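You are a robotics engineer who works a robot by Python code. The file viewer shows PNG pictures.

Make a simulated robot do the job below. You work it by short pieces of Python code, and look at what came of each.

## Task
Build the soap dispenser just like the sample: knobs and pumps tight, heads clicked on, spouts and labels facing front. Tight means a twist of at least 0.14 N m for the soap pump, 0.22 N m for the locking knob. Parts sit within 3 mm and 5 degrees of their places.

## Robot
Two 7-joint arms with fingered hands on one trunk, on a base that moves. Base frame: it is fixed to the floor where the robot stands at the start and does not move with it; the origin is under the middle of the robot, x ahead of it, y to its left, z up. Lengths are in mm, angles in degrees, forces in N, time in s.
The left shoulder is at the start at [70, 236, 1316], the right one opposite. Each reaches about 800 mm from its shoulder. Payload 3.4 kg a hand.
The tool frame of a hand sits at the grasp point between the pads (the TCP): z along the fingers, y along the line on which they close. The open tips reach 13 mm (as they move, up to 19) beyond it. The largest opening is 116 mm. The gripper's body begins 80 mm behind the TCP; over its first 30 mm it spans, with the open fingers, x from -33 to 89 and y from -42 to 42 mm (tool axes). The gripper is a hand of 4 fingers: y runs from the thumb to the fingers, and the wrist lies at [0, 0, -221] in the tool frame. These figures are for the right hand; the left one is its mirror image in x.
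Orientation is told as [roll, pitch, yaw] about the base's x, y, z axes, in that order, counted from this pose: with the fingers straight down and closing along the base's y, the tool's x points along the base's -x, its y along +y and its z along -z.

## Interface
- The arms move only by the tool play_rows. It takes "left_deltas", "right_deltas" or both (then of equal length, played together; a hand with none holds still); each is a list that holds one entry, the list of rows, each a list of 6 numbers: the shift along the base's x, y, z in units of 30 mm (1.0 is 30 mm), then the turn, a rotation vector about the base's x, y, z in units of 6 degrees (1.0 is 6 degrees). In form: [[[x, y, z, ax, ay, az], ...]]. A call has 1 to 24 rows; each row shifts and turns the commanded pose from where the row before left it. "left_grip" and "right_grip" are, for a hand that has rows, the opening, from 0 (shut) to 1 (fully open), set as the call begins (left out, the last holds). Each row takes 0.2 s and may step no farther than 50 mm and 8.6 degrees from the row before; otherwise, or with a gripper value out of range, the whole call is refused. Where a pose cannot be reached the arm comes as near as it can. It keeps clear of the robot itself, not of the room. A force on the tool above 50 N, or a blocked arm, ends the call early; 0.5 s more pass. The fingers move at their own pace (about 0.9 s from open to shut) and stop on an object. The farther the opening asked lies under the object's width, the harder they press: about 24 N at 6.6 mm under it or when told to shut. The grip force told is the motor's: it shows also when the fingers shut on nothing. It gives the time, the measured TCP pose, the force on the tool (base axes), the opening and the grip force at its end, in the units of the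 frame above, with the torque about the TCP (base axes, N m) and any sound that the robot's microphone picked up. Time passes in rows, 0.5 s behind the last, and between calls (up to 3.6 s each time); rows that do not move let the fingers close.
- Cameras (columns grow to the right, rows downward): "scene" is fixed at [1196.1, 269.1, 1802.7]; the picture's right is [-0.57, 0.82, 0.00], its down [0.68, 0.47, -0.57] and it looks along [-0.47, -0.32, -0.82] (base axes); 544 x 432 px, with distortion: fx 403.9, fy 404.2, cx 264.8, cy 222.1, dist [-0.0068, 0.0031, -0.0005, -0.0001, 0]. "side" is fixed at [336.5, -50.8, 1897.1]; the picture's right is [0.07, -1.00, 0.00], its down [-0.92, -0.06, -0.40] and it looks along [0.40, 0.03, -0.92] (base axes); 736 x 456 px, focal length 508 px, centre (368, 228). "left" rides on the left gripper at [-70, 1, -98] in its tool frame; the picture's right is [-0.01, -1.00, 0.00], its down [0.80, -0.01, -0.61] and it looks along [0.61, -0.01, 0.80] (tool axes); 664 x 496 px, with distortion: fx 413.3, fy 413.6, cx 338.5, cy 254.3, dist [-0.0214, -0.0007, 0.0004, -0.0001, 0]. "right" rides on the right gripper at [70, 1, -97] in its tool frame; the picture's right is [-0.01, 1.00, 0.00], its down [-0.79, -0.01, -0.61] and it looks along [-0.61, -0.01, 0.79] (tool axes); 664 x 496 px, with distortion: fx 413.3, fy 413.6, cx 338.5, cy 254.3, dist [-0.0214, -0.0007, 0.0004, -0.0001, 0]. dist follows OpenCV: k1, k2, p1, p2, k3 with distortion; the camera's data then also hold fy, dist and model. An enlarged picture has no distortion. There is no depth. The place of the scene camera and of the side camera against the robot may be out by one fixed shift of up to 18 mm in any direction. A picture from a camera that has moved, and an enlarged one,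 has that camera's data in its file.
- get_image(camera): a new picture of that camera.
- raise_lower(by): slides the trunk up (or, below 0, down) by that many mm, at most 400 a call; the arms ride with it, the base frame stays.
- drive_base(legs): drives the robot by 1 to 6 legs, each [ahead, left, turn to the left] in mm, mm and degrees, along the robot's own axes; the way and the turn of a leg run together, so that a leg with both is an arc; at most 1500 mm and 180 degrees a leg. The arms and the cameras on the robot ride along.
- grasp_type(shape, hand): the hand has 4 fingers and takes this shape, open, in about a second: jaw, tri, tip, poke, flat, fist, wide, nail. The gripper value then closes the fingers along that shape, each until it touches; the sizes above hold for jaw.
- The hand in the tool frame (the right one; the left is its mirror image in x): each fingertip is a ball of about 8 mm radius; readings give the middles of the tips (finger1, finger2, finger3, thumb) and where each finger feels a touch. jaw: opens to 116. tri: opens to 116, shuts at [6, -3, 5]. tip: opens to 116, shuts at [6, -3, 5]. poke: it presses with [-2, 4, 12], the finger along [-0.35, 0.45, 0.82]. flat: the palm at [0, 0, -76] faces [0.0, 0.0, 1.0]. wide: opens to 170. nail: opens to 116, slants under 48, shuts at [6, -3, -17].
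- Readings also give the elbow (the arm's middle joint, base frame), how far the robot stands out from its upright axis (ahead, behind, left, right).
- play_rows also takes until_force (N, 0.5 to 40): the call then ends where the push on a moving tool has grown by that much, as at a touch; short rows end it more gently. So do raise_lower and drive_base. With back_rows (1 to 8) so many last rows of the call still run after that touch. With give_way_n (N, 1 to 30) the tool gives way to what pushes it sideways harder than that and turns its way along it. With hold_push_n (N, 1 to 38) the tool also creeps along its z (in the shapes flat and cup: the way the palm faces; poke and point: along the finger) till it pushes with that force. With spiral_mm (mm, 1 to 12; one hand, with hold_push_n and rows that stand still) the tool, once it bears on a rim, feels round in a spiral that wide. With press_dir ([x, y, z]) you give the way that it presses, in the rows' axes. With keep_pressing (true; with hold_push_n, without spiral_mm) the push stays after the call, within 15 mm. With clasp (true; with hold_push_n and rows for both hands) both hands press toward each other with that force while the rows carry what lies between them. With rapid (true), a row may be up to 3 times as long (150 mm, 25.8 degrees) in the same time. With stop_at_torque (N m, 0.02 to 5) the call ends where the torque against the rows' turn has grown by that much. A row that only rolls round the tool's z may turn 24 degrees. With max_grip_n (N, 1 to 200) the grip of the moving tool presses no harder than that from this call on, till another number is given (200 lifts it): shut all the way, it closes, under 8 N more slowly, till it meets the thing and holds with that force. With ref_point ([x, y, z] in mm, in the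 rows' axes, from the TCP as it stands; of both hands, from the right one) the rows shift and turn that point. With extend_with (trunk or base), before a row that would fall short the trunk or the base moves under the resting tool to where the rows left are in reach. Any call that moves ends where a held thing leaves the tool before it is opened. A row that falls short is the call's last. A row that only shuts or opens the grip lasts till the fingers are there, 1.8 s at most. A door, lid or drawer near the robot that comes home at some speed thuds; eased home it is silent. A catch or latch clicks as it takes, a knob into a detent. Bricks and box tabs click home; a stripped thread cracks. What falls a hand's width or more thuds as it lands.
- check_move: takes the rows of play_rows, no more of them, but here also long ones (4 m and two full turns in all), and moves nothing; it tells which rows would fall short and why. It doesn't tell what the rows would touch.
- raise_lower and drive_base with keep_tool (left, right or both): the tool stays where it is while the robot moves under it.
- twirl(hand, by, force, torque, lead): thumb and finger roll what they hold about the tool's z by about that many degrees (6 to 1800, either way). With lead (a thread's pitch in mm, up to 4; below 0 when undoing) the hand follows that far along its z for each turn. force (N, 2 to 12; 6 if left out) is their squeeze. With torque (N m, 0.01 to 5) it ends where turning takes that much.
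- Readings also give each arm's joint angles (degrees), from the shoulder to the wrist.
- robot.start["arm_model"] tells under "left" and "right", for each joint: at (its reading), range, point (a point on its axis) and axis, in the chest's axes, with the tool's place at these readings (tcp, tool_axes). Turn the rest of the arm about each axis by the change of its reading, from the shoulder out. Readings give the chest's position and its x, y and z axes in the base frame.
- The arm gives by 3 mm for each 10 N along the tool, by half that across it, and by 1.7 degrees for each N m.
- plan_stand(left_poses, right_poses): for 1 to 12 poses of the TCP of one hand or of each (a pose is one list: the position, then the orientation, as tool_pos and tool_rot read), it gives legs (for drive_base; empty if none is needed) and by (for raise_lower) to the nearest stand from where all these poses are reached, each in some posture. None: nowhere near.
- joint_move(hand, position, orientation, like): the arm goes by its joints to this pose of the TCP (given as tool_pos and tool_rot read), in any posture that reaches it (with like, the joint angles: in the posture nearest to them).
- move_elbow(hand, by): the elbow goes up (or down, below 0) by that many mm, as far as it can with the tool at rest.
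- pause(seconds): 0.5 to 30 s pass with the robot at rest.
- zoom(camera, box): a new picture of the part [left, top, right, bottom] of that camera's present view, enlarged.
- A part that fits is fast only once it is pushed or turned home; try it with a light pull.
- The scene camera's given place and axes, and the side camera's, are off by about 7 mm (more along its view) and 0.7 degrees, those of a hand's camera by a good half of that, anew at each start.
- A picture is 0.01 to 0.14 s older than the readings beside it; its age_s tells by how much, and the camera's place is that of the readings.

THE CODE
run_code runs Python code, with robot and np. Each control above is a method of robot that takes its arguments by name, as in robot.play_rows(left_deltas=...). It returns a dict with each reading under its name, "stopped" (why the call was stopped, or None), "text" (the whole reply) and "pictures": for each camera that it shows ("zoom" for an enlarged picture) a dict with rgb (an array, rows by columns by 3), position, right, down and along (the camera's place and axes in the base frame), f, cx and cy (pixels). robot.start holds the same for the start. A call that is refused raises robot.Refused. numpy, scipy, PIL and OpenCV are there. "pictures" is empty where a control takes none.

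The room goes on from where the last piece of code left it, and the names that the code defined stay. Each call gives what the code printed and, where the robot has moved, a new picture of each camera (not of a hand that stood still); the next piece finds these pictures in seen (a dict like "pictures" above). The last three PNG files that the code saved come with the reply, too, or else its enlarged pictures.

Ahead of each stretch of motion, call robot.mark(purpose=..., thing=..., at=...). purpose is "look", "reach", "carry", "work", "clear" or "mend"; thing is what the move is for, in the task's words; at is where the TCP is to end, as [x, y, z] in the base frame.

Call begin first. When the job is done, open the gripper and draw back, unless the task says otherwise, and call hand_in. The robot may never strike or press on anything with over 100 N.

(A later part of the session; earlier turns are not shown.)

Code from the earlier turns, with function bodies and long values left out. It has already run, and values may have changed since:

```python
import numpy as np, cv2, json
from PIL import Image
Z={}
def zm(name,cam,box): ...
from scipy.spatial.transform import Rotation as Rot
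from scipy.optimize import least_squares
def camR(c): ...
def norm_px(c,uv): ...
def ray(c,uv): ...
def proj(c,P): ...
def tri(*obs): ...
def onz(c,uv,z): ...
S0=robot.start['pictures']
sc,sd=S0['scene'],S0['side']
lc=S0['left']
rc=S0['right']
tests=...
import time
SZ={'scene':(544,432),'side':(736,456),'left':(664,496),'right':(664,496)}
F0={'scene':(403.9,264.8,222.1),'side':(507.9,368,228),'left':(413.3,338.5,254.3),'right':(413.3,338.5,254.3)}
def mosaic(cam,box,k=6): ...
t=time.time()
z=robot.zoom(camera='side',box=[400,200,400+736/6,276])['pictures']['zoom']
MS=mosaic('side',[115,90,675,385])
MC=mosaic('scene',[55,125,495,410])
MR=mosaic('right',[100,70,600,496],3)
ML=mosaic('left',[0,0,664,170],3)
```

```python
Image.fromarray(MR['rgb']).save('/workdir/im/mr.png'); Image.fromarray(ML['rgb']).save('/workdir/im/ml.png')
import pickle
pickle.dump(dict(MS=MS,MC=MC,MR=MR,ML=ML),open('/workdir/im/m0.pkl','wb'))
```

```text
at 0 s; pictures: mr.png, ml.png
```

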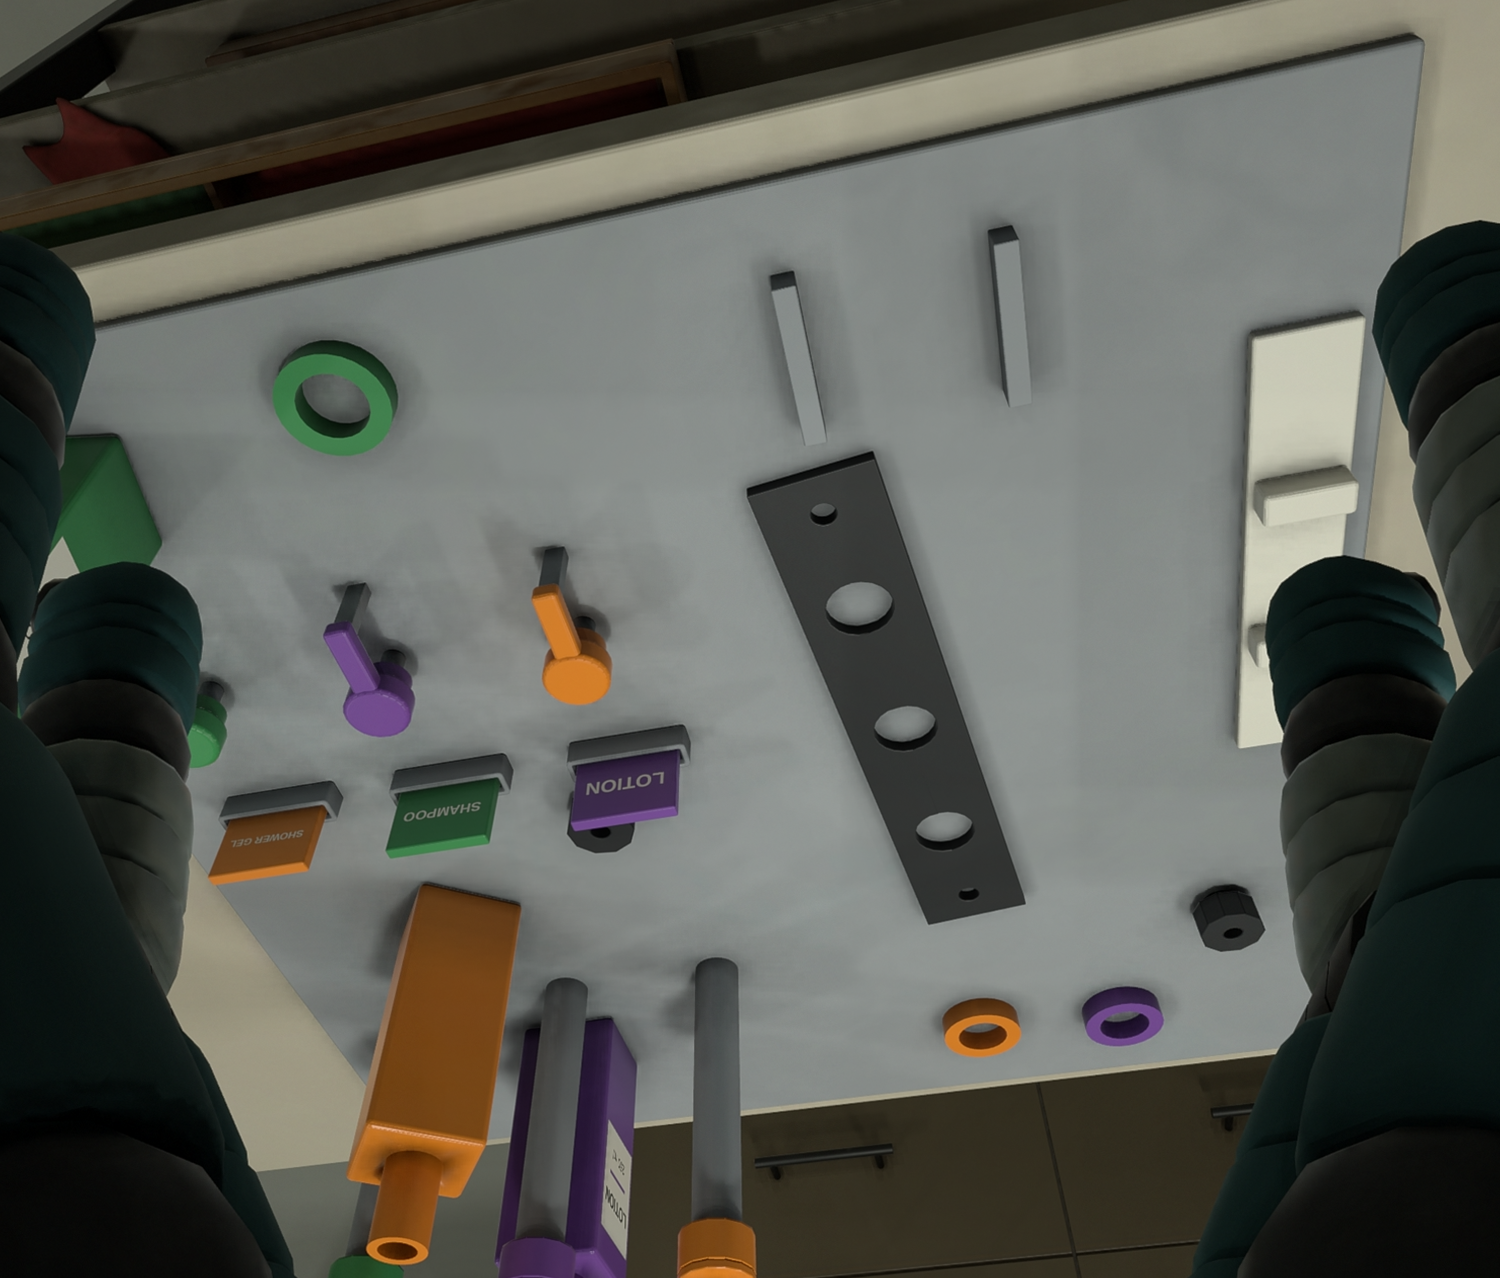

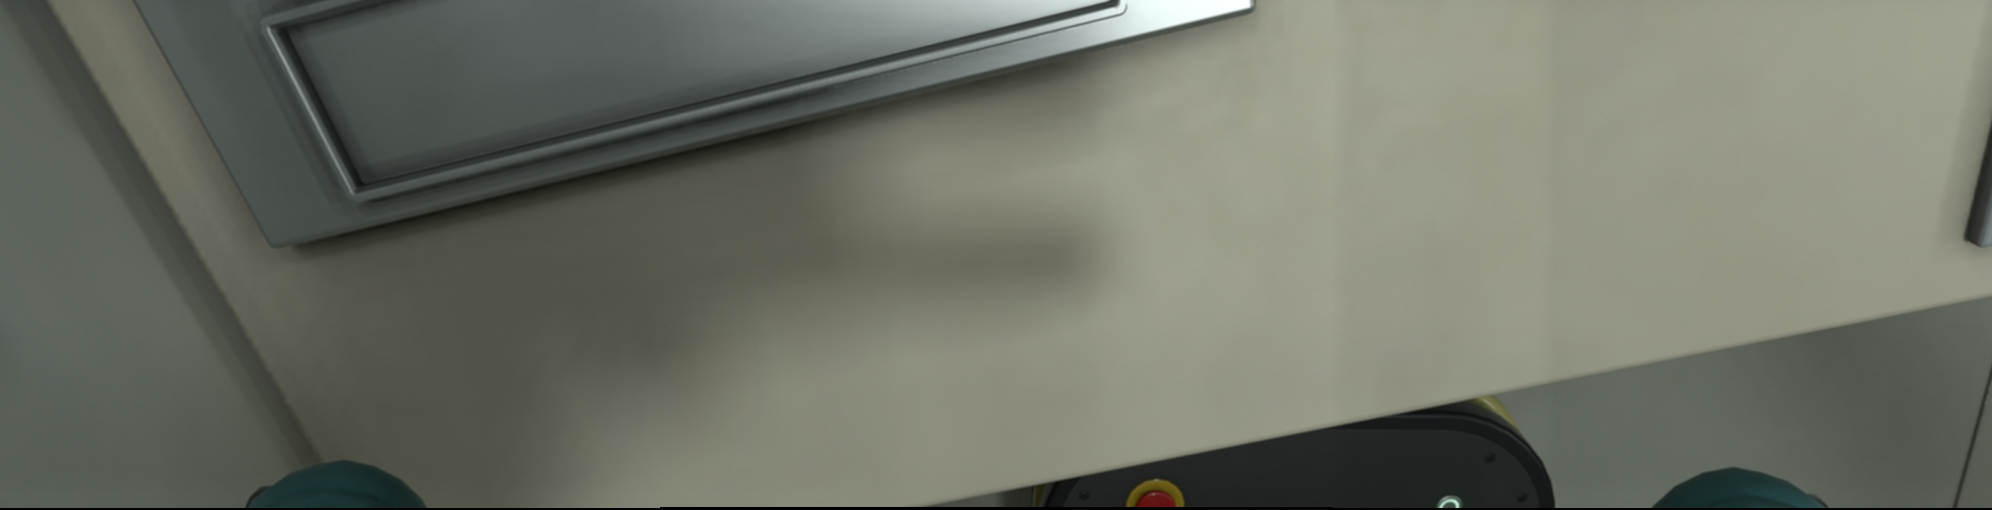

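```python
def toolR(rpy):
    return Rot.from_euler('xyz',rpy,degrees=True).as_matrix()@np.diag([-1.,1,-1])
CAL={k:np.zeros(6) for k in ('side','scene','left','right')}   # shift (camera axes, mm), turn (camera axes, deg)
def cal(c,d=None):
    d=CAL[c['cam']] if d is None else d
    R=camR(c); U,_,Vt=np.linalg.svd(R); R=U@Vt
    R2=Rot.from_rotvec(np.radians(d[3:])).as_matrix().T@R
    o=dict(c); o['position']=np.array(c['position'])+R.T@d[:3]; o['right'],o['down'],o['along']=R2; return o
obs=[]
def add(c,s,sig,**kw):
    for n,uv in kw.items(): obs.append((c,n,np.array(uv,float)*s+(s-1)/2,sig))
add(MS,2,2,matFL=(637,146),matFR=(1250,66),matNR=(1463,692),matNL=(734,809),ringp=(767.5,185),ringo=(859,179),k1=(720,277),k2=(1104,386),h0=(879.5,309.5),h1=(898.5,362.5),h2=(927.5,444.5),h3=(958,530),h4=(980,591.5),bp=(1169.5,57.5),bo=(1252,194),bg=(1452,557),so=(1073,121),sp=(1184.5,107),sg=(1296,91),skp=(104.5,294),skg=(479.5,255),postR=(361.5,511),tNR=(1657,692),baseNR=(441,708),baseNL=(50,766))
add(MC,2,2,matFL=(566,745),matFR=(24,511),matNL=(782,240),ringp=(483.5,625.5),ringo=(407.5,586),k1=(580,556),k2=(375.5,326),h0=(476.5,473),h1=(494.5,427),h2=(518.5,363.5),h3=(541,304),h4=(555.5,265),bp=(154.5,391.5),bo=(211,265),bg=(328,38.5),so=(281,364),sp=(192,331),sg=(107,299),skp=(1151,591),skg=(815,458),postR=(973,393.5),tNR=(239,56),baseNR=(945,378),baseNL=(1240,478),ringg=(454.5,158))
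add(MR,1,1.5,matNL=(1424,42),ringp=(1124,1021),ringo=(982,1033),k1=(1233,932),k2=(603,831),h0=(968.5,894),h1=(944.5,831),h2=(905,728.5),h3=(859,608),h4=(823.5,513.5),bo=(397,1250),ringg=(335,404))
add(ML,1,3,baseNL=(272,246),baseNR=(1256,7))
def tips(r,h):
    return np.array(r[h+'_tool_pos'])+np.array(r[h+'_fingertips'])@toolR(r[h+'_tool_rot']).T
tl,tr=tips(robot.start,'left'),tips(robot.start,'right'); print(tl,tr)
FIX={'r1':tr[0],'r2':tr[1],'l3':tl[2],'l4':tl[3]}
add(MS,2,8,r1=(988,845),r2=(987,767),l3=(360,706),l4=(370,637))
add(MC,2,8,l4=(1011,192))
def BA(obs,FIX,groups,verbose=True):
    names=sorted({o[1] for o in obs if o[1] not in FIX}); cams=list(CAL)
    P0=[]
    for n in names:
        oo=[(cal(o[0]),o[2]) for o in obs if o[1]==n]
        P0.append(tri(*oo)[0] if len(oo)>1 else onz(*oo[0],835))
    x0=np.r_[np.concatenate([CAL[k] for k in cams]),np.zeros(3),np.ravel(P0)]
    def un(x): 
        P=dict(zip(names,x[27:].reshape(-1,3))); P.update(FIX); return {k:x[6*i:6*i+6] for i,k in enumerate(cams)},x[24:27],P
    def res(x):
        D,sh,P=un(x); r=[]; cc={}
        for c,n,uv,s in obs:
            if id(c) not in cc: cc[id(c)]=cal(c,D[c['cam']])
            r.append((proj(cc[id(c)],P[n])-uv)/s)
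        for k,c in (('side',MS),('scene',MC)): r+= [(D[k][:3]-camR(c)@sh)/np.array([4,4,7]),D[k][3:]/0.45]
        for k in ('left','right'): r+=[D[k][:3]/np.array([2.2,2.2,4]),D[k][3:]/0.28]
        r.append(sh/10)
        for g in groups:
            z=np.array([P[n][2] for n in g]); r.append((z-z.mean())/0.2)
        return np.concatenate(r)
    s=least_squares(res,x0,loss='soft_l1',f_scale=2); D,sh,P=un(s.x); CAL.update(D)
    if verbose:
        print('cost',s.cost,'shift',sh,D)
        for n in P: print(n,P[n],[np.round(proj(cal(o[0]),P[n])-o[2],1).tolist() for o in obs if o[1]==n])
    return P
P=BA(obs,FIX,[['matFL','matFR','matNR','matNL'],['ringp','ringo','ringg'],['k1','k2'],['h0','h1','h2','h3','h4'],['bp','bo','bg'],['so','sp','sg'],['skp','skg'],['baseNR','baseNL']])
```

```text
[[ 543.08  300.73 1079.6 ]
 [ 505.28  300.57 1079.8 ]
 [ 506.62  167.67 1079.1 ]
 [ 544.62  167.63 1079.3 ]] [[ 450.99 -166.   1100.03]
 [ 488.59 -166.1  1100.27]
 [ 488.19 -298.6  1100.07]
 [ 450.59 -298.2  1099.23]]
cost 14.351363433952923 shift [ 4.93 -5.21 -1.64] {'side': array([ 4.84, -1.15,  9.3 , -0.13,  0.2 ,  0.15]), 'scene': array([-9.6 ,  1.37, -8.27,  0.06,  0.03, -0.35]), 'left': array([-0.64,  0.47, -2.68, -0.01, -0.19,  0.09]), 'right': array([-0.62, -0.91,  0.61, -0.3 , -0.13, -0.26])}
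baseNL [501.59 440.49 829.35] [[0.4, 1.0], [-0.3, 0.4], [-0.9, -0.7]]
baseNR [558.75 178.49 829.32] [[-0.7, -0.7], [-0.4, -0.3], [0.5, 0.8]]
bg [ 659.66 -469.61  983.07] [[-1.1, 1.4], [-2.7, 0.4]]
bo [ 915.47 -362.98  983.04] [[0.6, 1.5], [-0.6, 0.5], [0.5, 0.7]]
bp [1026.89 -310.44  983.03] [[-1.5, 0.2], [-1.4, -1.4]]
h0 [ 888.44 -117.7   833.08] [[-0.1, -0.9], [-0.2, -0.1], [0.0, -1.0]]
h1 [ 843.37 -133.67  833.06] [[0.0, 0.3], [-1.0, -0.1], [0.5, -0.1]]
h2 [ 777.34 -157.23  833.06] [[0.5, -0.5], [-0.6, -0.5], [0.6, -0.4]]
h3 [ 711.2  -180.82  833.05] [[0.8, -0.3], [-0.3, -0.6], [0.7, 0.0]]
h4 [ 665.72 -196.96  833.06] [[0.4, -0.7], [0.3, -0.1], [0.1, -0.4]]
k1 [902.15   7.07 845.45] [[0.5, -0.1], [0.9, -0.3], [0.0, 0.6]]
k2 [ 827.98 -287.28  845.5 ] [[-0.4, -0.4], [0.6, 0.9], [-0.8, -0.5]]
matFL [1029.12   85.13  826.09] [[0.0, 1.0], [-0.4, 0.7]]
matFR [1141.38 -422.09  826.05] [[-1.3, -0.1], [-1.0, -1.3]]
matNL [503.08 -30.35 826.06] [[-1.0, -0.8], [2.1, -1.6], [-0.8, 0.0]]
matNR [ 615.39 -537.93  826.07] [[0.0, -0.0]]
postR [652.01 215.91 970.2 ] [[0.3, -0.1], [0.3, 0.0]]
ringg [ 617.19 -366.41  835.85] [[0.3, 0.7], [-0.2, -0.0]]
ringo [1003.42  -97.64  835.86] [[0.4, 0.1], [0.8, 0.7], [-0.4, -0.0]]
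ringp [993.08 -24.49 835.82] [[0.6, 0.3], [1.3, 0.2], [-0.3, 1.0]]
sg [ 992.73 -394.3   998.46] [[1.2, -0.6], [1.4, 0.8]]
skg [ 806.92  150.52 1034.06] [[-0.2, 0.1], [-0.3, -0.0]]
skp [ 764.12  382.88 1034.06] [[-0.2, 0.0], [-0.2, -0.0]]
so [ 957.06 -237.13  998.48] [[-0.8, 1.0], [-1.3, 0.1]]
sp [ 974.64 -315.62  998.44] [[1.0, -1.3], [1.6, 0.0]]
tNR [ 627.09 -681.38  814.75] [[0.6, -0.4], [1.0, 0.5]]
r1 [ 450.99 -166.   1100.03] [[1.3, 2.3]]
r2 [ 488.59 -166.1  1100.27] [[4.1, 7.1]]
l3 [ 506.62  167.67 1079.1 ] [[-3.9, -3.5]]
l4 [ 544.62  167.63 1079.3 ] [[-0.8, -4.3], [-1.0, 3.5]]
at 0 s; pictures: none, as the robot has not moved
```

```python
from PIL import ImageDraw
def crop(c,Pc,half=100,k=3,curves=(),grid=True,halfy=None):
    cc=cal(c) if 'cam' in c else c
    u,v=proj(cc,Pc) if len(Pc)==3 else Pc
    hy=halfy or half
    x0,y0=int(round(u-half)),int(round(v-hy))
    M=np.array([[k,0,-x0*k+(k-1)/2],[0,k,-y0*k+(k-1)/2]],float)
    im=cv2.warpAffine(c['rgb'],M,(int(2*half*k),int(2*hy*k)),flags=cv2.INTER_CUBIC)
    im=np.ascontiguousarray(im)
    for cv_ in curves:
        q=np.atleast_2d(proj(cc,cv_)); q=(q-[x0,y0])*k+(k-1)/2
        if len(q)==1: cv2.drawMarker(im,tuple(int(round(a)) for a in q[0]),(255,0,0),cv2.MARKER_CROSS,9,1)
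        else: cv2.polylines(im,[np.round(q*16).astype(np.int32)],False,(255,0,0),1,cv2.LINE_AA,4)
    o=dict(c); o.update(rgb=im,f=c['f']*k,cx=(c['cx']-x0)*k+(k-1)/2,cy=(c['cy']-y0)*k+(k-1)/2)
    if 'fy' in c: o['fy']=c['fy']*k
    return o
def gam(im,g=0.7): return (255*(im/255.)**g).astype(np.uint8)
def save(name,*cs,g=1):
    ims=[c['rgb'] if isinstance(c,dict) else c for c in cs]; h=max(i.shape[0] for i in ims)
    im=np.hstack([np.pad(i,((0,h-i.shape[0]),(0,0),(0,0))) for i in ims])
    Image.fromarray(gam(im,g) if g!=1 else im).save('/workdir/im/'+name+'.png')
A1=crop(MC,(1680,1180),130,4); A2=crop(MS,(640,1200),150,3.5); save('a',A1,g=.75); save('b',A2,g=.75)
A3=crop(MS,(2180,850),110,4); A4=crop(MC,(820,620),110,4); save('c',A3,A4,g=.8)
```

```text
at 0 s; pictures: a.png, b.png, c.png
```

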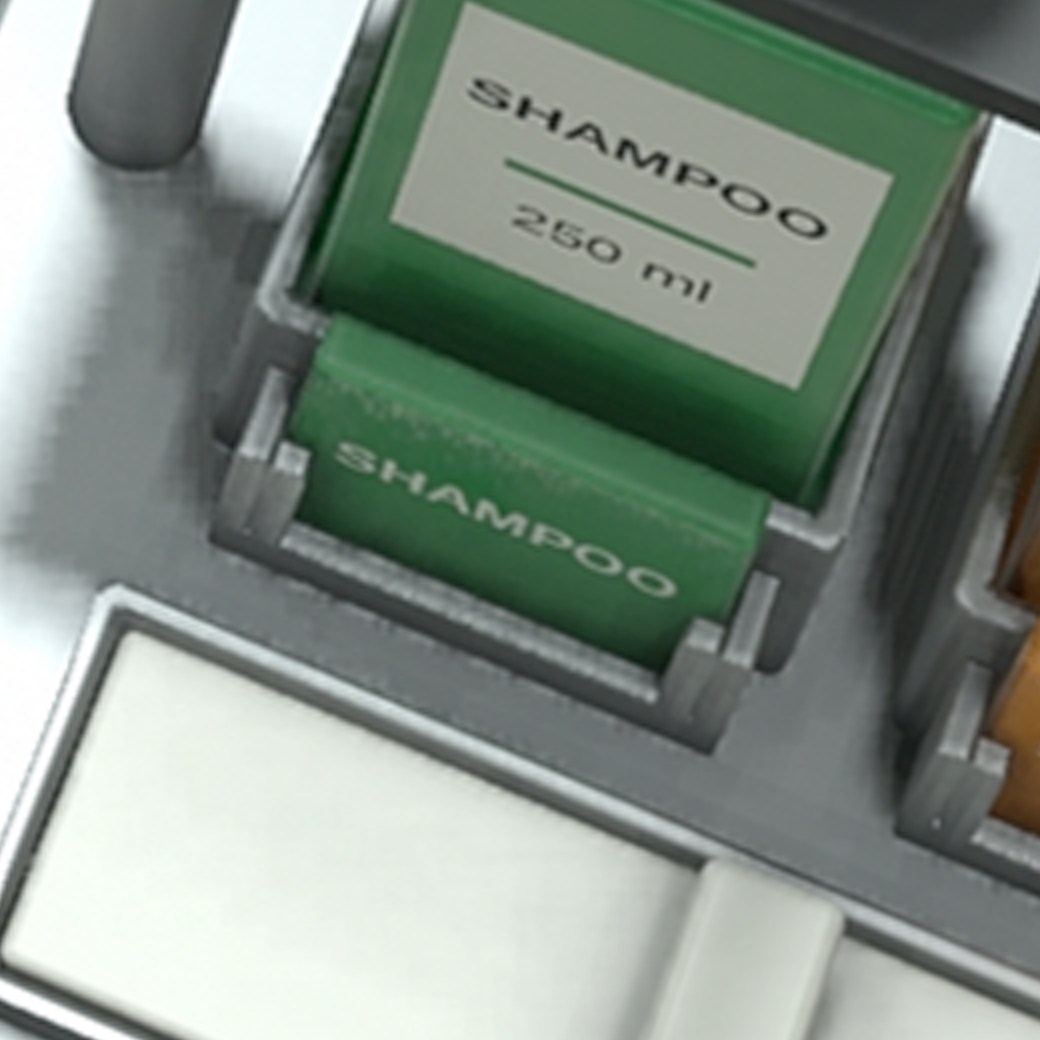

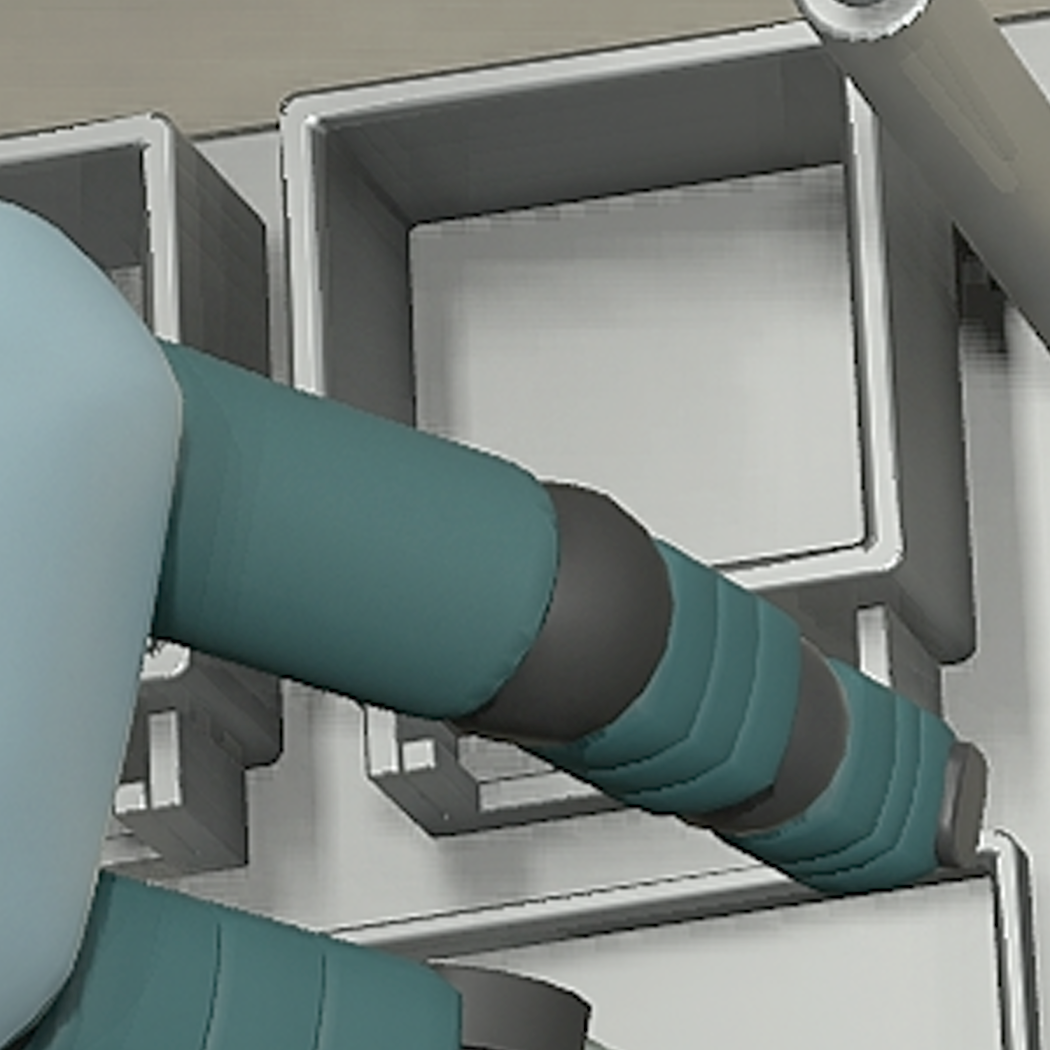

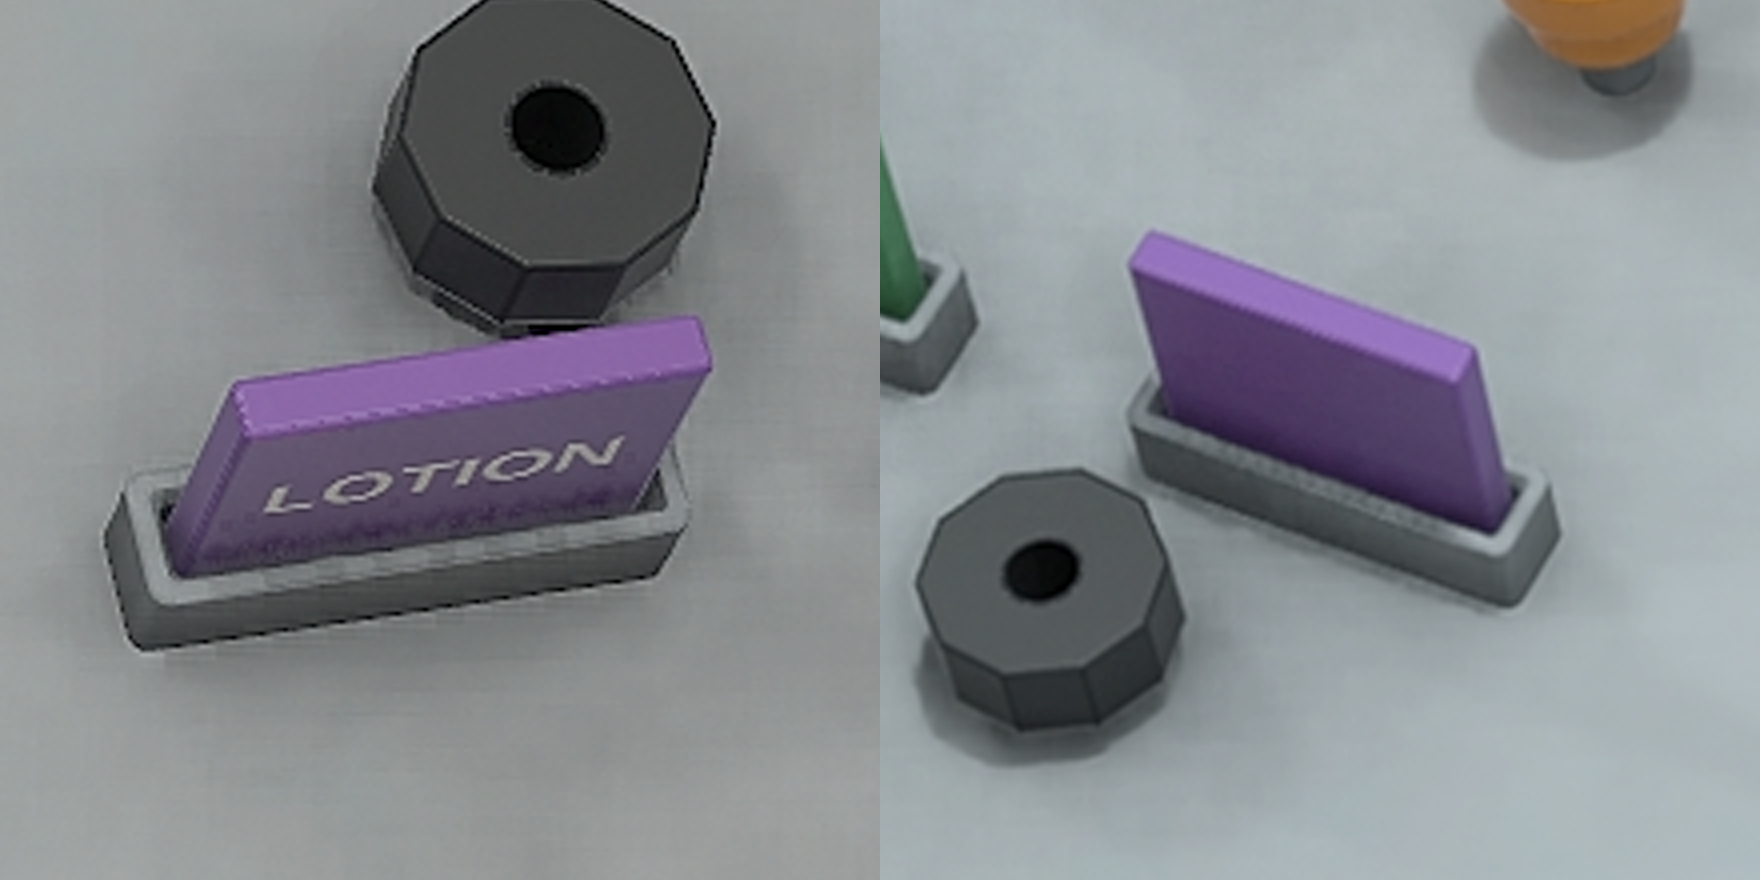

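```python
def T(*o): 
    p,e=tri(*[(cal(c),uv) for c,uv in o]); return p,e
TH=np.radians(12.38); U=np.array([np.cos(TH),np.sin(TH),0]); V=np.array([-np.sin(TH),np.cos(TH),0]); EZ=np.array([0,0,1.])
def uvz(p): return np.array([np.dot(p,U),np.dot(p,V),p[2]])
def xyz(u,v,z): return u*U+v*V+z*EZ
for n,a,b in [('bl',(236,384),(578,381)),('br',(698,316),(251,265)),('fr',(713,367),(272,229)),('fl',(243,437),(597,344)),('stand fl top',(160,605),(665,470)),('stand bl bottom',(104,543),(632,609))]:
    p,e=T((A3,a),(A4,b)); print(n,uvz(p),e)
A5=crop(MC,(2190,980),380,2,halfy=270); save('a',A5,g=.75)
A6=crop(MS,(500,1280),420,2,halfy=290); save('b',A6,g=.85)
```

```text
bl [ 717.1  -415.92  869.43] [0.1, 0.1]
br [ 717.27 -459.21  869.42] [0.2, 0.2]
fr [ 711.98 -459.22  869.84] [0.2, 0.2]
fl [ 711.84 -415.66  869.89] [0.6, 0.6]
stand fl top [ 708.1  -412.79  839.62] [0.7, 0.7]
stand bl bottom [ 720.11 -412.8   825.99] [0.8, 0.8]
at 0 s; pictures: a.png, b.png
```

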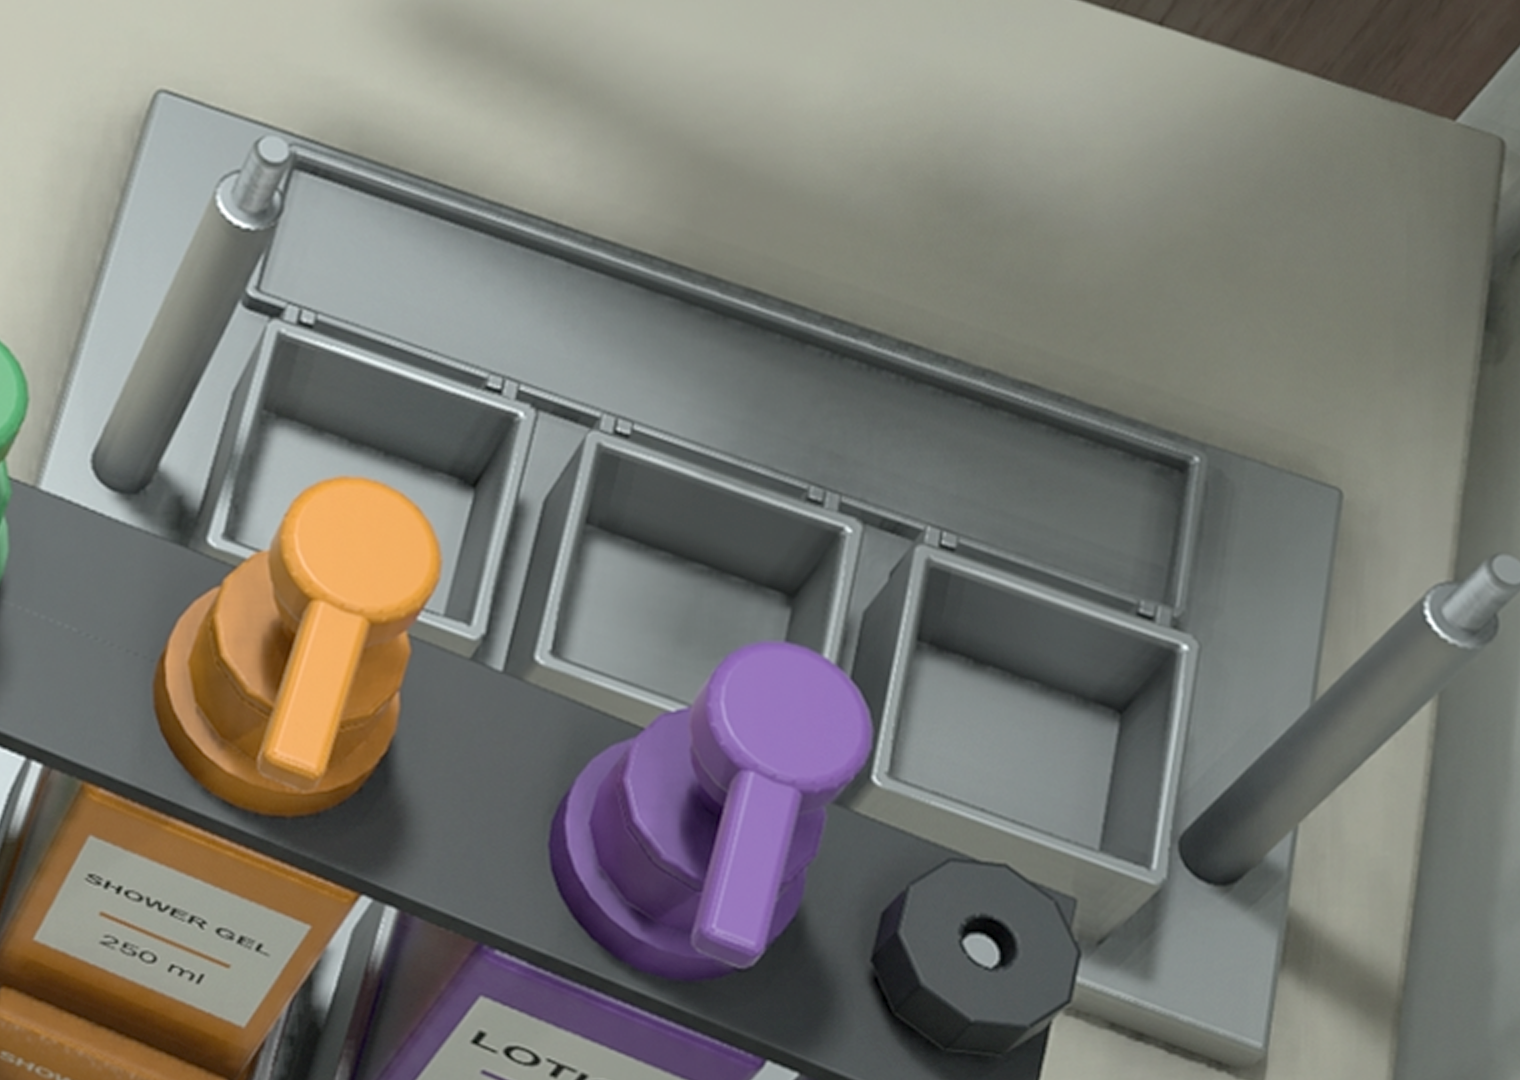

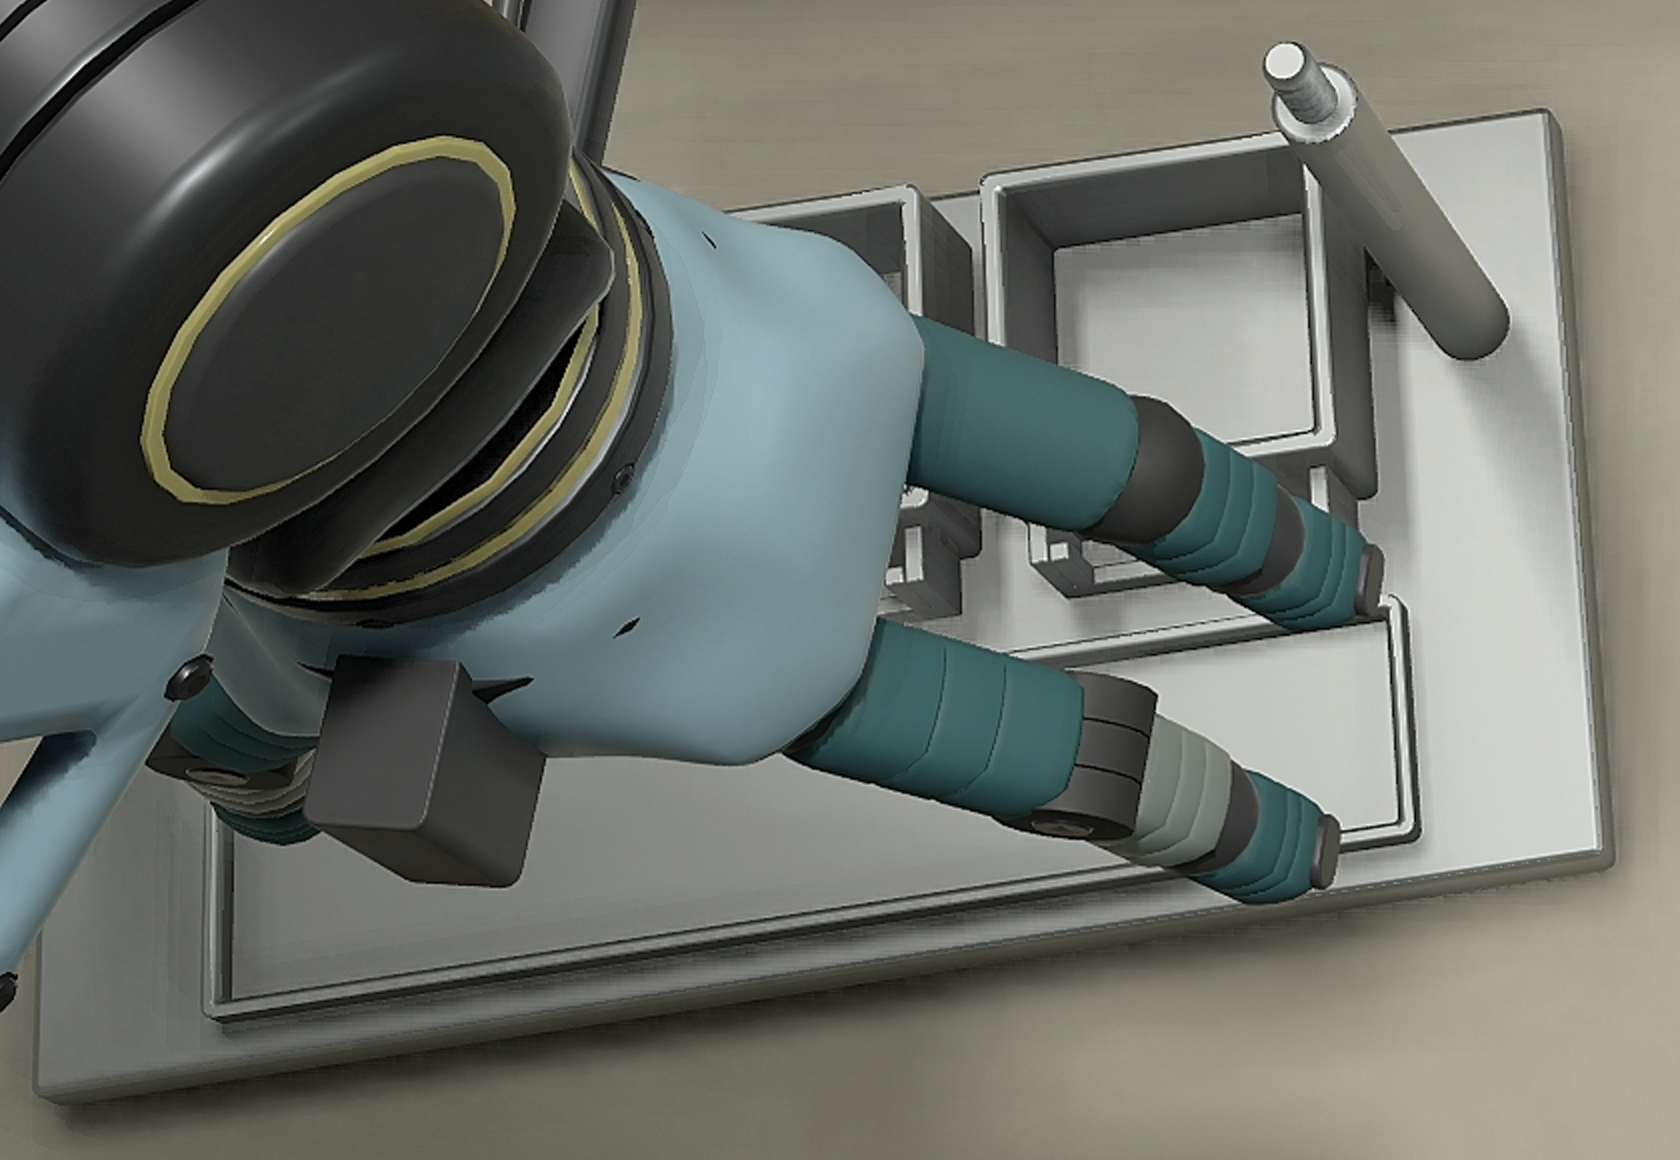

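```python
def pt(n,*o):
    p,e=T(*o); print(n,uvz(p),e); return p
pt('sock FR top',(A6,(1333,443)),(A5,(274,320)))
pt('sock BL top',(A6,(984,178)),(A5,(484,638)))
pt('sock2 BR top',(A6,(914,187)),(A5,(534,664)))
pt('sock floor BL',(A6,(1056,249)),(A5,(440,610)))
pt('post top',(A6,(1286,62)),(A5,(272,152)))
pt('post shoulder',(A6,(1314,102)),(A5,(251,198)))
pt('base NR',(A6,(1601,853)),(A5,(160,91)))
pt('base NL',(A6,(35,1093)),(A5,(1341,489)))
pt('slot block',(A6,(1056,551)),(A5,(495,382)))
pt('rim NL',(A6,(210,1012)),(A5,(1199,457)))
pt('rim NR',(A6,(1408,828)),(A5,(291,150)))
pt('rim FR',(A6,(1390,602)),(A5,(251,291)))
pt('rimfloor NL',(A6,(233,1000)),(A5,(1183,478)))
for k in ('h1','h2','s1','s2','s3','b1','b2','q1','q2','q3','q4'): Z[k]['cam']='scene'
for k in ('h3','p1','p2','p3'): Z[k]['cam']='side'
Rt=toolR(robot.start['left_tool_rot']); pl=np.array(robot.start['left_tool_pos'])
Rr=toolR(robot.start['right_tool_rot']); pr=np.array(robot.start['right_tool_pos'])
p,e=T((Z['h3'],(379,70)),(Z['h1'],(222,232))); print('grey box',(p-pr)@Rr,e)
# sample
A7=crop(MS,(850,620),260,3,halfy=290); A8=crop(MC,(1720,1050),200,3.5,halfy=230); save('a',A7); save('b',A8,g=.8)
```

```text
sock FR top [654.08  89.87 863.91] [0.1, 0.1]
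sock BL top [711.72 148.07 864.63] [0.1, 0.1]
sock2 BR top [712.52 160.   863.11] [0.7, 0.7]
sock floor BL [701.51 139.79 851.15] [0.4, 0.4]
post top [683.28  70.75 971.51] [0.4, 0.4]
post shoulder [683.09  70.8  952.7 ] [0.2, 0.2]
base NR [583.85  54.62 829.85] [0.4, 0.4]
base NL [583.4  322.91 830.23] [0.6, 0.6]
slot block [644.88 139.75 855.06] [0.7, 0.7]
rim NL [591.34 291.01 836.1 ] [0.7, 0.7]
rim NR [591.81  86.25 836.1 ] [0.5, 0.5]
rim FR [632.23  86.53 837.2 ] [0.7, 0.7]
rimfloor NL [594.31 289.78 830.31] [0.4, 0.4]
grey box [ -47.11   11.6  -128.3 ] [3.8, 3.8]
at 0 s; pictures: a.png, b.png
```

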